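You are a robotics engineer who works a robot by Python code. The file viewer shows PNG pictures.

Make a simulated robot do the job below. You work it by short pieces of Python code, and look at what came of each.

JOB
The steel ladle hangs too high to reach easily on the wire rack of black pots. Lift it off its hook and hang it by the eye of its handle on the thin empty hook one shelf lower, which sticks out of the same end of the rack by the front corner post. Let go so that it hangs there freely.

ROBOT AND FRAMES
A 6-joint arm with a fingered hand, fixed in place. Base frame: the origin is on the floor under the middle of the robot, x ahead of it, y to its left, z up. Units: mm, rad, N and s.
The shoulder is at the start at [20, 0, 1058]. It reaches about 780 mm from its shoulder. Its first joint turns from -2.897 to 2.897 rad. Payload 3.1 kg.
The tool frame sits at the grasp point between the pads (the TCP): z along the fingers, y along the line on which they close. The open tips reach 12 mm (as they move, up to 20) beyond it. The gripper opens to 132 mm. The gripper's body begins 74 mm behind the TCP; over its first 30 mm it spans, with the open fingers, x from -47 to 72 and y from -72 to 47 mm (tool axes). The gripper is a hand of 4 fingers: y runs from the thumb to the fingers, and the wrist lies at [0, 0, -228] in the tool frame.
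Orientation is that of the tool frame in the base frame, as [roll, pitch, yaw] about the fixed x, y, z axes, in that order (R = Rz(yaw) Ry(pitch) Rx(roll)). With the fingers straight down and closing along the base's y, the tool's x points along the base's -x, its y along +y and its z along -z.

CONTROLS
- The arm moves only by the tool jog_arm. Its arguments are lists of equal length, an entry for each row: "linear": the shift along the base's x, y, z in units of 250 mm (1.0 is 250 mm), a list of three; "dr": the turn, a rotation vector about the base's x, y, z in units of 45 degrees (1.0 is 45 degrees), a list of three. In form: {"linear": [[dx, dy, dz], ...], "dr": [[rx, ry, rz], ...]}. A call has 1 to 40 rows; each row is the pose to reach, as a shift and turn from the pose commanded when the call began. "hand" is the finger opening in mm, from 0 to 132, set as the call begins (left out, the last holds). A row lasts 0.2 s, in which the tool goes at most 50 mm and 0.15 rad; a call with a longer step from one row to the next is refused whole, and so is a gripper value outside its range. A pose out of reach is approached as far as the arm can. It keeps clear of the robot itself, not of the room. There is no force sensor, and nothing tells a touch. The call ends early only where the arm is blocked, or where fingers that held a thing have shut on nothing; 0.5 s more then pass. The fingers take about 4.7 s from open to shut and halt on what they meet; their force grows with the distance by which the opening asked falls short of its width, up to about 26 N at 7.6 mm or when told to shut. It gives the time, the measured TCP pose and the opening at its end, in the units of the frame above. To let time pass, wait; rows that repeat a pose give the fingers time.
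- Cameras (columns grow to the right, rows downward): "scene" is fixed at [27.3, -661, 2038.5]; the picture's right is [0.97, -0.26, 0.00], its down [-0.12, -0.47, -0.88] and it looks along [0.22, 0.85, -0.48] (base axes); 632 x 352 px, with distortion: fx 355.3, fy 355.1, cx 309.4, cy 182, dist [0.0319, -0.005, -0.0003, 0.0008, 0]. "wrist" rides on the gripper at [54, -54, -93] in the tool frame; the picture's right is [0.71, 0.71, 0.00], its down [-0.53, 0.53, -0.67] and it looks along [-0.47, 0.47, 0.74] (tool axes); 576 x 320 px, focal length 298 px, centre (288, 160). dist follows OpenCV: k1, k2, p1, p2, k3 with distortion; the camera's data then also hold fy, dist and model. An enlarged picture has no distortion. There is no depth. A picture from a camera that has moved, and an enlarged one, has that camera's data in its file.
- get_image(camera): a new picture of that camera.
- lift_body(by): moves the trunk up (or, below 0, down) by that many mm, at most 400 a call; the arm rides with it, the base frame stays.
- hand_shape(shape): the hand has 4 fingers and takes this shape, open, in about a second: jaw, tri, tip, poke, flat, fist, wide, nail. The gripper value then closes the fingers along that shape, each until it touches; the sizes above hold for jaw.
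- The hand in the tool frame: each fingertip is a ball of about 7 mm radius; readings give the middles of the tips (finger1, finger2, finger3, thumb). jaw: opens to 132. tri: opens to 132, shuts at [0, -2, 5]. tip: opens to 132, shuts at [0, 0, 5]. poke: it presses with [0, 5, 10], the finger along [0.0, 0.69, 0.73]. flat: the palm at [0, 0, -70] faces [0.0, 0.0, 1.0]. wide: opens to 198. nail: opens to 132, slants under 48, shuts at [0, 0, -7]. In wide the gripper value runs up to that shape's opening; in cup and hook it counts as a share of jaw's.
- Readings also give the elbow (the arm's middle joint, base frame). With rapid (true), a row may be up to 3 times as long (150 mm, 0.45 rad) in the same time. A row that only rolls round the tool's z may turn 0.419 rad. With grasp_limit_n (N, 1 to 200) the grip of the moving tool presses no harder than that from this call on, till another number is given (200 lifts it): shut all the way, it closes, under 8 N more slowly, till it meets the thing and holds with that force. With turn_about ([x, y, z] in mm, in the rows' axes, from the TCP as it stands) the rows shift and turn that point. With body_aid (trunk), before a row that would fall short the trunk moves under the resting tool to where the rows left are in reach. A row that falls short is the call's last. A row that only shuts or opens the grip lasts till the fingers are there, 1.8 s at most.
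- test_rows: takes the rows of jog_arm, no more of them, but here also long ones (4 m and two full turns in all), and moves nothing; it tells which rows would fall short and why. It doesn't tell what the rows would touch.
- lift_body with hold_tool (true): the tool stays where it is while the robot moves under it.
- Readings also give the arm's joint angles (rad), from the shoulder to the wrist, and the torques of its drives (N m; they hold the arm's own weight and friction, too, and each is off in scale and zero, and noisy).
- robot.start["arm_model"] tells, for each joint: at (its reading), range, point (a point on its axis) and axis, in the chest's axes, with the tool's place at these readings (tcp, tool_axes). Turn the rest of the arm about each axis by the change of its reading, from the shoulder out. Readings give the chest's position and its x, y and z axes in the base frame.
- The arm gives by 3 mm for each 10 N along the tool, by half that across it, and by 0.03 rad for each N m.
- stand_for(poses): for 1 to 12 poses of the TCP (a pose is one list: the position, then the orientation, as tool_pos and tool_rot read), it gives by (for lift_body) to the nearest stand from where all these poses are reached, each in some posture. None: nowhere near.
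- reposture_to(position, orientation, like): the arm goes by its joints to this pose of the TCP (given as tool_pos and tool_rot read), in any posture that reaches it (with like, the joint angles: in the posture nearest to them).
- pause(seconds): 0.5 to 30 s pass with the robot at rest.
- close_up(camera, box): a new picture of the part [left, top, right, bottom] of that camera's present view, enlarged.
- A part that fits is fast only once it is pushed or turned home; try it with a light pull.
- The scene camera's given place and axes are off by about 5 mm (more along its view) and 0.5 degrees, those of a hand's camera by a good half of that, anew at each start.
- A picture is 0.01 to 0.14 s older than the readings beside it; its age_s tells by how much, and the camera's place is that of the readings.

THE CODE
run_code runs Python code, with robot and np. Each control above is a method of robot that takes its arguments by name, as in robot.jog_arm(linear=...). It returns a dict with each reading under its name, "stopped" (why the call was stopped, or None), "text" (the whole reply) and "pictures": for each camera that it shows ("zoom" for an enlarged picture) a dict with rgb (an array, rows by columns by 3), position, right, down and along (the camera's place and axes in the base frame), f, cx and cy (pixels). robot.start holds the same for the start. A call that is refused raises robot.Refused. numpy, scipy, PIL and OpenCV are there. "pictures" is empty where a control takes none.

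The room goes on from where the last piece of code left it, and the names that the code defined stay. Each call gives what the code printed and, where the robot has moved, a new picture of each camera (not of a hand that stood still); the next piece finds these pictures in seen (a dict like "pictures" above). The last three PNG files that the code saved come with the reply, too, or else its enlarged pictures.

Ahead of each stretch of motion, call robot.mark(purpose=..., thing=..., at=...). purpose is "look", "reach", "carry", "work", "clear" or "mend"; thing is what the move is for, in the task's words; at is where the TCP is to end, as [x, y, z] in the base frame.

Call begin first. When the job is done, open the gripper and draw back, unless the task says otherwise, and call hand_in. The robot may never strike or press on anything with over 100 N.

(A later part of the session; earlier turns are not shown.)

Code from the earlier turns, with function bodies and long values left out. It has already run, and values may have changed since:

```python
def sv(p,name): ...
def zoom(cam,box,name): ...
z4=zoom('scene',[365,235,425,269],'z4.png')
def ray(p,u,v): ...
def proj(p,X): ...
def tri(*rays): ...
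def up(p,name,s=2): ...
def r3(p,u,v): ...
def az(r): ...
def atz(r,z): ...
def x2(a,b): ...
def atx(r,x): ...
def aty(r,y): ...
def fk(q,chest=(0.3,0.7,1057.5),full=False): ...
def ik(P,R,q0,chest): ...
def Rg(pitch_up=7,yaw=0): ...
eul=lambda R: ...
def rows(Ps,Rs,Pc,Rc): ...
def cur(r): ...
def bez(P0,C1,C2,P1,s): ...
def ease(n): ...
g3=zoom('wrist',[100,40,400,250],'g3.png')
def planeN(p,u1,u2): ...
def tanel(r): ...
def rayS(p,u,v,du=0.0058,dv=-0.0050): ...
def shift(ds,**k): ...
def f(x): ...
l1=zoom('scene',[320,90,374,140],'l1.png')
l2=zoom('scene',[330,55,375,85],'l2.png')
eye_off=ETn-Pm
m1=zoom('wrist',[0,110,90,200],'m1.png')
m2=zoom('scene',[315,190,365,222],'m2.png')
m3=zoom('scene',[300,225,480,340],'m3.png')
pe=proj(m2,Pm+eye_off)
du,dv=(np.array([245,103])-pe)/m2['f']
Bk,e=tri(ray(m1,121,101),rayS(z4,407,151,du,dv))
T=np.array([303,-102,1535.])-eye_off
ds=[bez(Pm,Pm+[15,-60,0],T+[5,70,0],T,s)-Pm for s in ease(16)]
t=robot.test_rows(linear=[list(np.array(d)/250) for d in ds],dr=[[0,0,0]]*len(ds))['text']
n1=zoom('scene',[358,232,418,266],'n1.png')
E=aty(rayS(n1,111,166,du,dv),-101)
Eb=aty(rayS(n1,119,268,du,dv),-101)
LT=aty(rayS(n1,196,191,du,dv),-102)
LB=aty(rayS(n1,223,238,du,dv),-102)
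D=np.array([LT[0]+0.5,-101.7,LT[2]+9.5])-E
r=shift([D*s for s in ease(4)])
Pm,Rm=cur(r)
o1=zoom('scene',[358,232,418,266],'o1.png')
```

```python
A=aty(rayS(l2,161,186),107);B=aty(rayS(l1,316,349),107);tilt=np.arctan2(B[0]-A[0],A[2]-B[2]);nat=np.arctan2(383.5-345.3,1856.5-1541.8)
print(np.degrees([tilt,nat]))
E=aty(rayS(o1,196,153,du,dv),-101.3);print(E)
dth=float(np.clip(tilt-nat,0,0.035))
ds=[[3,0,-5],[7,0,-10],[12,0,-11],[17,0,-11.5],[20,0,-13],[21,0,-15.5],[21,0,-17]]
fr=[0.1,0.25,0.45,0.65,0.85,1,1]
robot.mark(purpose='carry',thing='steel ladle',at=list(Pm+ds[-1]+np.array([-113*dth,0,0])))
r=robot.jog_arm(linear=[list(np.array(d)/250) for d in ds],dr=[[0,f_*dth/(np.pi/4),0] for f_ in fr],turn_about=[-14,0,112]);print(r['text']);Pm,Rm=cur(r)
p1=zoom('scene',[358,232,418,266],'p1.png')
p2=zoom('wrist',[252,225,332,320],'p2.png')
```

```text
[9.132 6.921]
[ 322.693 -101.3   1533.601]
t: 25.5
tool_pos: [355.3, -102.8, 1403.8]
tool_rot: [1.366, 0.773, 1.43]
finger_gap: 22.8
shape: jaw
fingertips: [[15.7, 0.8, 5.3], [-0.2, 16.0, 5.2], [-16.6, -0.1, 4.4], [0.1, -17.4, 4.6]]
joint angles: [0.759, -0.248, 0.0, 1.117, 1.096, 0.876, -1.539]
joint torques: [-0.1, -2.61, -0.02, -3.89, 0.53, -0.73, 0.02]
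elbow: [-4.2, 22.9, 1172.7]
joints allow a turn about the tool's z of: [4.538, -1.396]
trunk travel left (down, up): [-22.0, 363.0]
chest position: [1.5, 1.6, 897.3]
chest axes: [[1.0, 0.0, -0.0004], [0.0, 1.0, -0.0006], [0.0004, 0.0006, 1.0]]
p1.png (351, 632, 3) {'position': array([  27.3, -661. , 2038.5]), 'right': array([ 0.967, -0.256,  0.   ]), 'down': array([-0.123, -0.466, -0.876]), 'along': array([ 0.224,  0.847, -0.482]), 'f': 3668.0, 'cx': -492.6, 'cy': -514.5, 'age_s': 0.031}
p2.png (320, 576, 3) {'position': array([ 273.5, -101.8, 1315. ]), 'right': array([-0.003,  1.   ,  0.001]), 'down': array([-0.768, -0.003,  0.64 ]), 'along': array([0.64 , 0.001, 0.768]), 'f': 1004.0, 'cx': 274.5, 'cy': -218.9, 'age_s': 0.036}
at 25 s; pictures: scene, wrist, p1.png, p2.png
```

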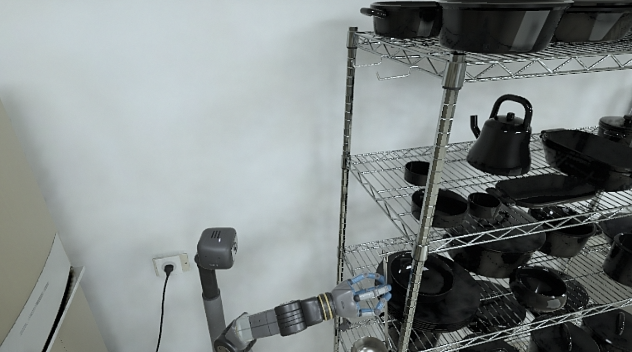

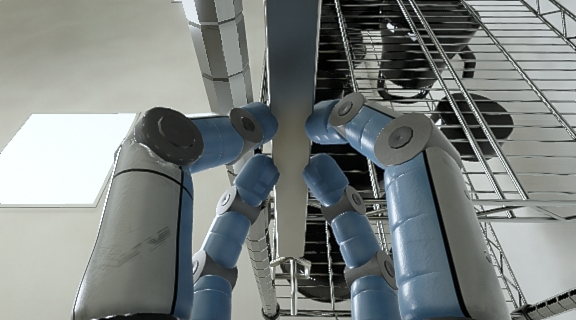

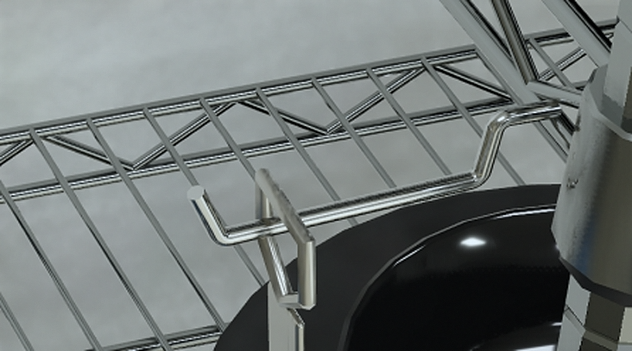

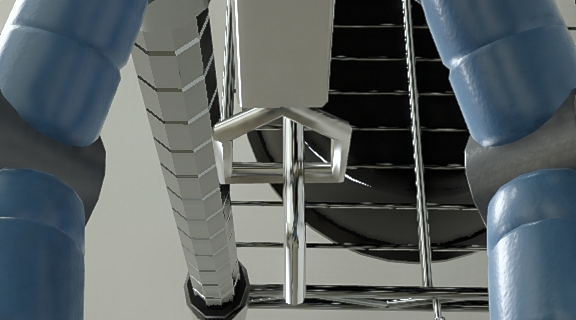

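```python
E=aty(rayS(p1,285,206,du,dv),-103);H=aty(rayS(p1,288,224,du,dv),-101);print(E,H)
assert E[2]-H[2]<10
D=np.array([-70,0,6.])
ds=[[0,0,0]]*4+[D*s for s in ease(7)]
t=robot.test_rows(linear=[list(np.array(d)/250) for d in ds],dr=[[0,0,0]]*len(ds))['text'];print(t)
assert t.startswith('every')
robot.mark(purpose='clear',thing='steel ladle',at=list(Pm+D))
r=shift(ds,hand=70);print(r['text']);Pm,Rm=cur(r)
q1=zoom('scene',[358,232,418,266],'q1.png')
q2=zoom('scene',[300,225,480,352],'q2.png')
q3=zoom('wrist',[240,130,340,250],'q3.png')
```

```text
[ 344.474 -103.    1515.777] [ 346.896 -101.    1508.585]
every row is in reach
fingertips at the last pose, as now bent (base frame): [[291.0, -90.0, 1399.0], [288.0, -90.0, 1421.0], [286.0, -113.0, 1422.0], [290.0, -114.0, 1398.0]]
t: 29.0
tool_pos: [283.9, -101.4, 1408.9]
tool_rot: [1.366, 0.773, 1.43]
finger_gap: 70.9
shape: jaw
fingertips: [[42.1, 0.3, 5.5], [-0.2, 41.6, 5.4], [-41.6, -0.7, 4.9], [0.1, -42.6, 4.9]]
joint angles: [1.211, -0.351, 0.0, 1.166, 1.429, 1.213, -1.597]
joint torques: [-0.54, -1.0, -0.05, -2.46, 0.42, -0.6, -0.05]
elbow: [-3.2, 59.7, 1166.6]
joints allow a turn about the tool's z of: [4.538, -1.396]
trunk travel left (down, up): [-22.0, 363.0]
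chest position: [1.3, 1.8, 897.3]
chest axes: [[1.0, 0.0, -0.0002], [0.0, 1.0, -0.0007], [0.0002, 0.0007, 1.0]]
q1.png (351, 632, 3) {'position': array([  27.3, -661. , 2038.5]), 'right': array([ 0.967, -0.256,  0.   ]), 'down': array([-0.123, -0.466, -0.876]), 'along': array([ 0.224,  0.847, -0.482]), 'f': 3668.0, 'cx': -492.6, 'cy': -514.5, 'age_s': 0.031}
q2.png (351, 632, 3) {'position': array([  27.3, -661. , 2038.5]), 'right': array([ 0.967, -0.256,  0.   ]), 'down': array([-0.123, -0.466, -0.876]), 'along': array([ 0.224,  0.847, -0.482]), 'f': 988.2, 'cx': 93.7, 'cy': -119.0, 'age_s': 0.031}
q3.png (320, 576, 3) {'position': array([ 203.2, -101.4, 1318.9]), 'right': array([-0.004,  1.   ,  0.003]), 'down': array([-0.769, -0.004,  0.64 ]), 'along': array([0.64 , 0.001, 0.769]), 'f': 794.8, 'cx': 282.7, 'cy': 80.0, 'age_s': 0.036}
at 29 s; pictures: scene, wrist, q1.png, q2.png, q3.png
```

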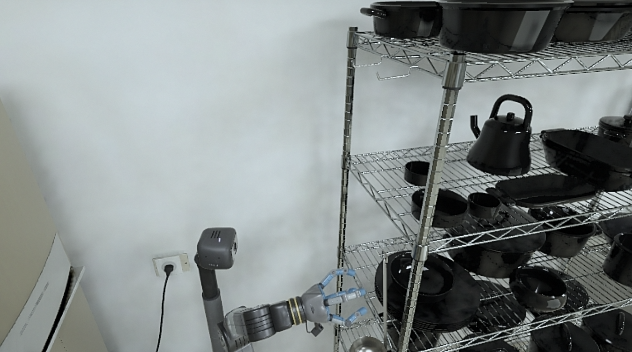

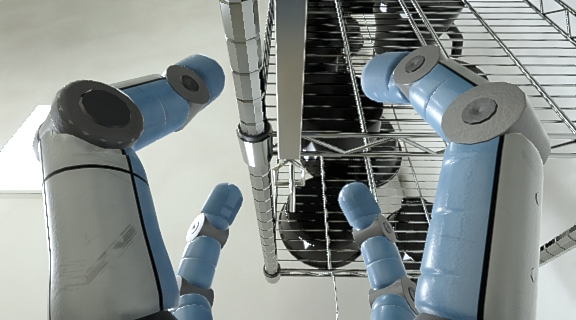

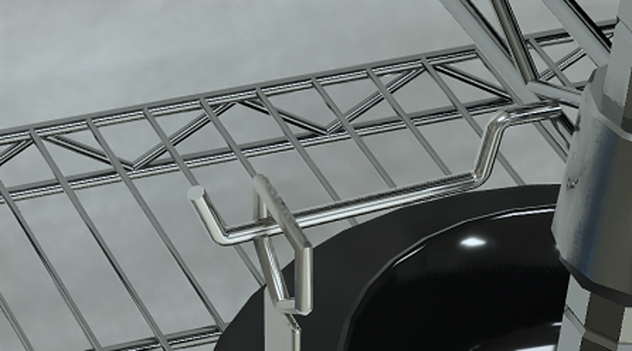

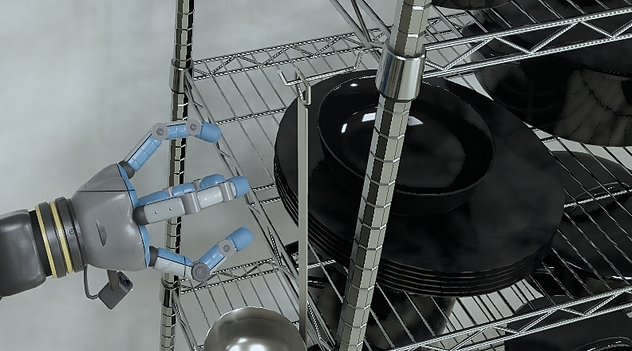

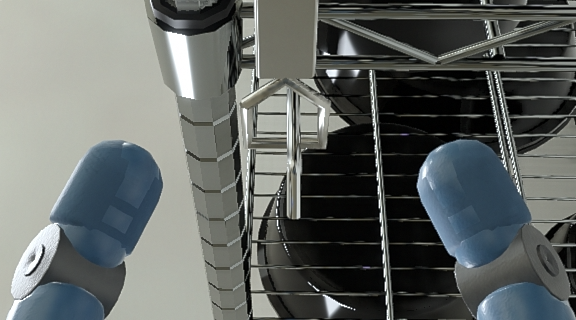

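```python
D=np.array([-50,-35,0.])
ds=[D*s for s in ease(6)]
t=robot.test_rows(linear=[list(np.array(d)/250) for d in ds],dr=[[0,0,0]]*len(ds))['text'];print(t)
assert t.startswith('every')
robot.mark(purpose='clear',thing='steel ladle',at=list(Pm+D))
r=shift(ds,hand=100);print(r['text']);Pm,Rm=cur(r)
s1=zoom('scene',[358,232,418,266],'s1.png')
s2=zoom('scene',[300,225,480,352],'s2.png')
```

```text
every row is in reach
fingertips at the last pose, as now bent (base frame): [[243.0, -107.0, 1381.0], [235.0, -107.0, 1439.0], [235.0, -166.0, 1439.0], [243.0, -166.0, 1381.0]]
t: 30.6
tool_pos: [234.4, -136.3, 1408.7]
tool_rot: [1.37, 0.773, 1.431]
finger_gap: 97.6
shape: jaw
fingertips: [[56.9, -0.2, 4.8], [-0.3, 55.3, 5.2], [-57.4, 0.7, 4.6], [-0.4, -56.7, 5.0]]
joint angles: [1.655, -0.267, 0.0, 1.107, 1.737, 1.538, -1.618]
joint torques: [-0.54, -1.29, -0.1, -2.08, 0.49, -0.57, -0.06]
elbow: [23.0, 40.0, 1169.6]
joints allow a turn about the tool's z of: [4.538, -1.396]
trunk travel left (down, up): [-22.0, 363.0]
chest position: [1.3, 1.7, 897.3]
chest axes: [[1.0, 0.0, -0.0002], [0.0, 1.0, -0.0006], [0.0002, 0.0006, 1.0]]
s1.png (351, 632, 3) {'position': array([  27.3, -661. , 2038.5]), 'right': array([ 0.967, -0.256,  0.   ]), 'down': array([-0.123, -0.466, -0.876]), 'along': array([ 0.224,  0.847, -0.482]), 'f': 3668.0, 'cx': -492.6, 'cy': -514.5, 'age_s': 0.034}
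s2.png (351, 632, 3) {'position': array([  27.3, -661. , 2038.5]), 'right': array([ 0.967, -0.256,  0.   ]), 'down': array([-0.123, -0.466, -0.876]), 'along': array([ 0.224,  0.847, -0.482]), 'f': 988.2, 'cx': 93.7, 'cy': -119.0, 'age_s': 0.034}
at 31 s; pictures: scene, wrist, s1.png, s2.png
```

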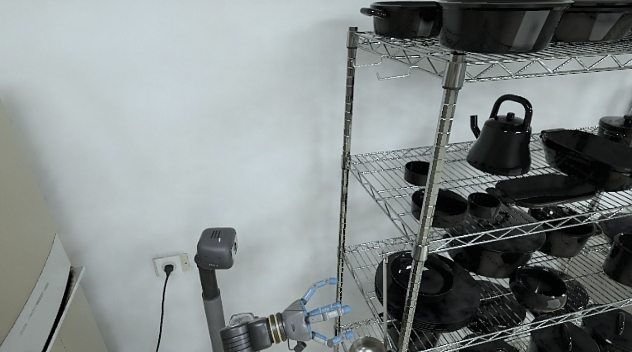

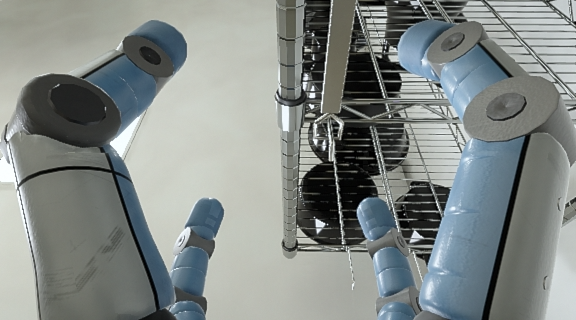

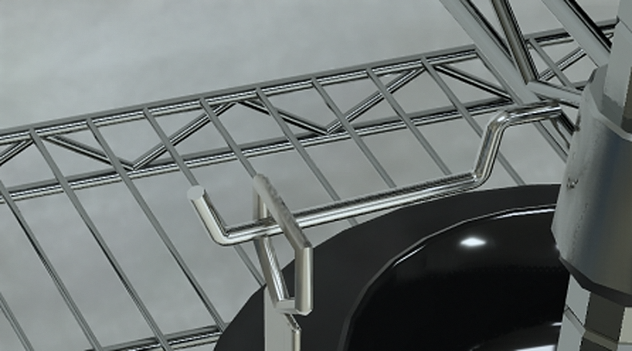

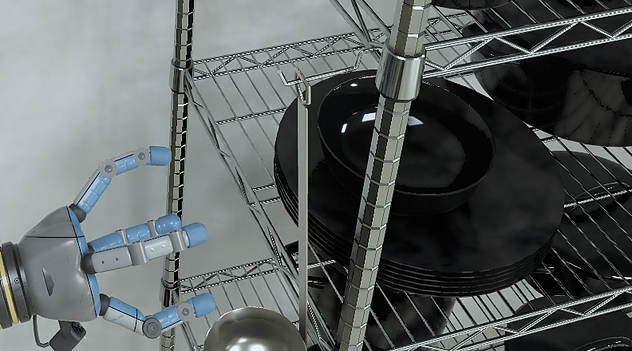

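Request:
hand_in()

```text
Handed in.
```

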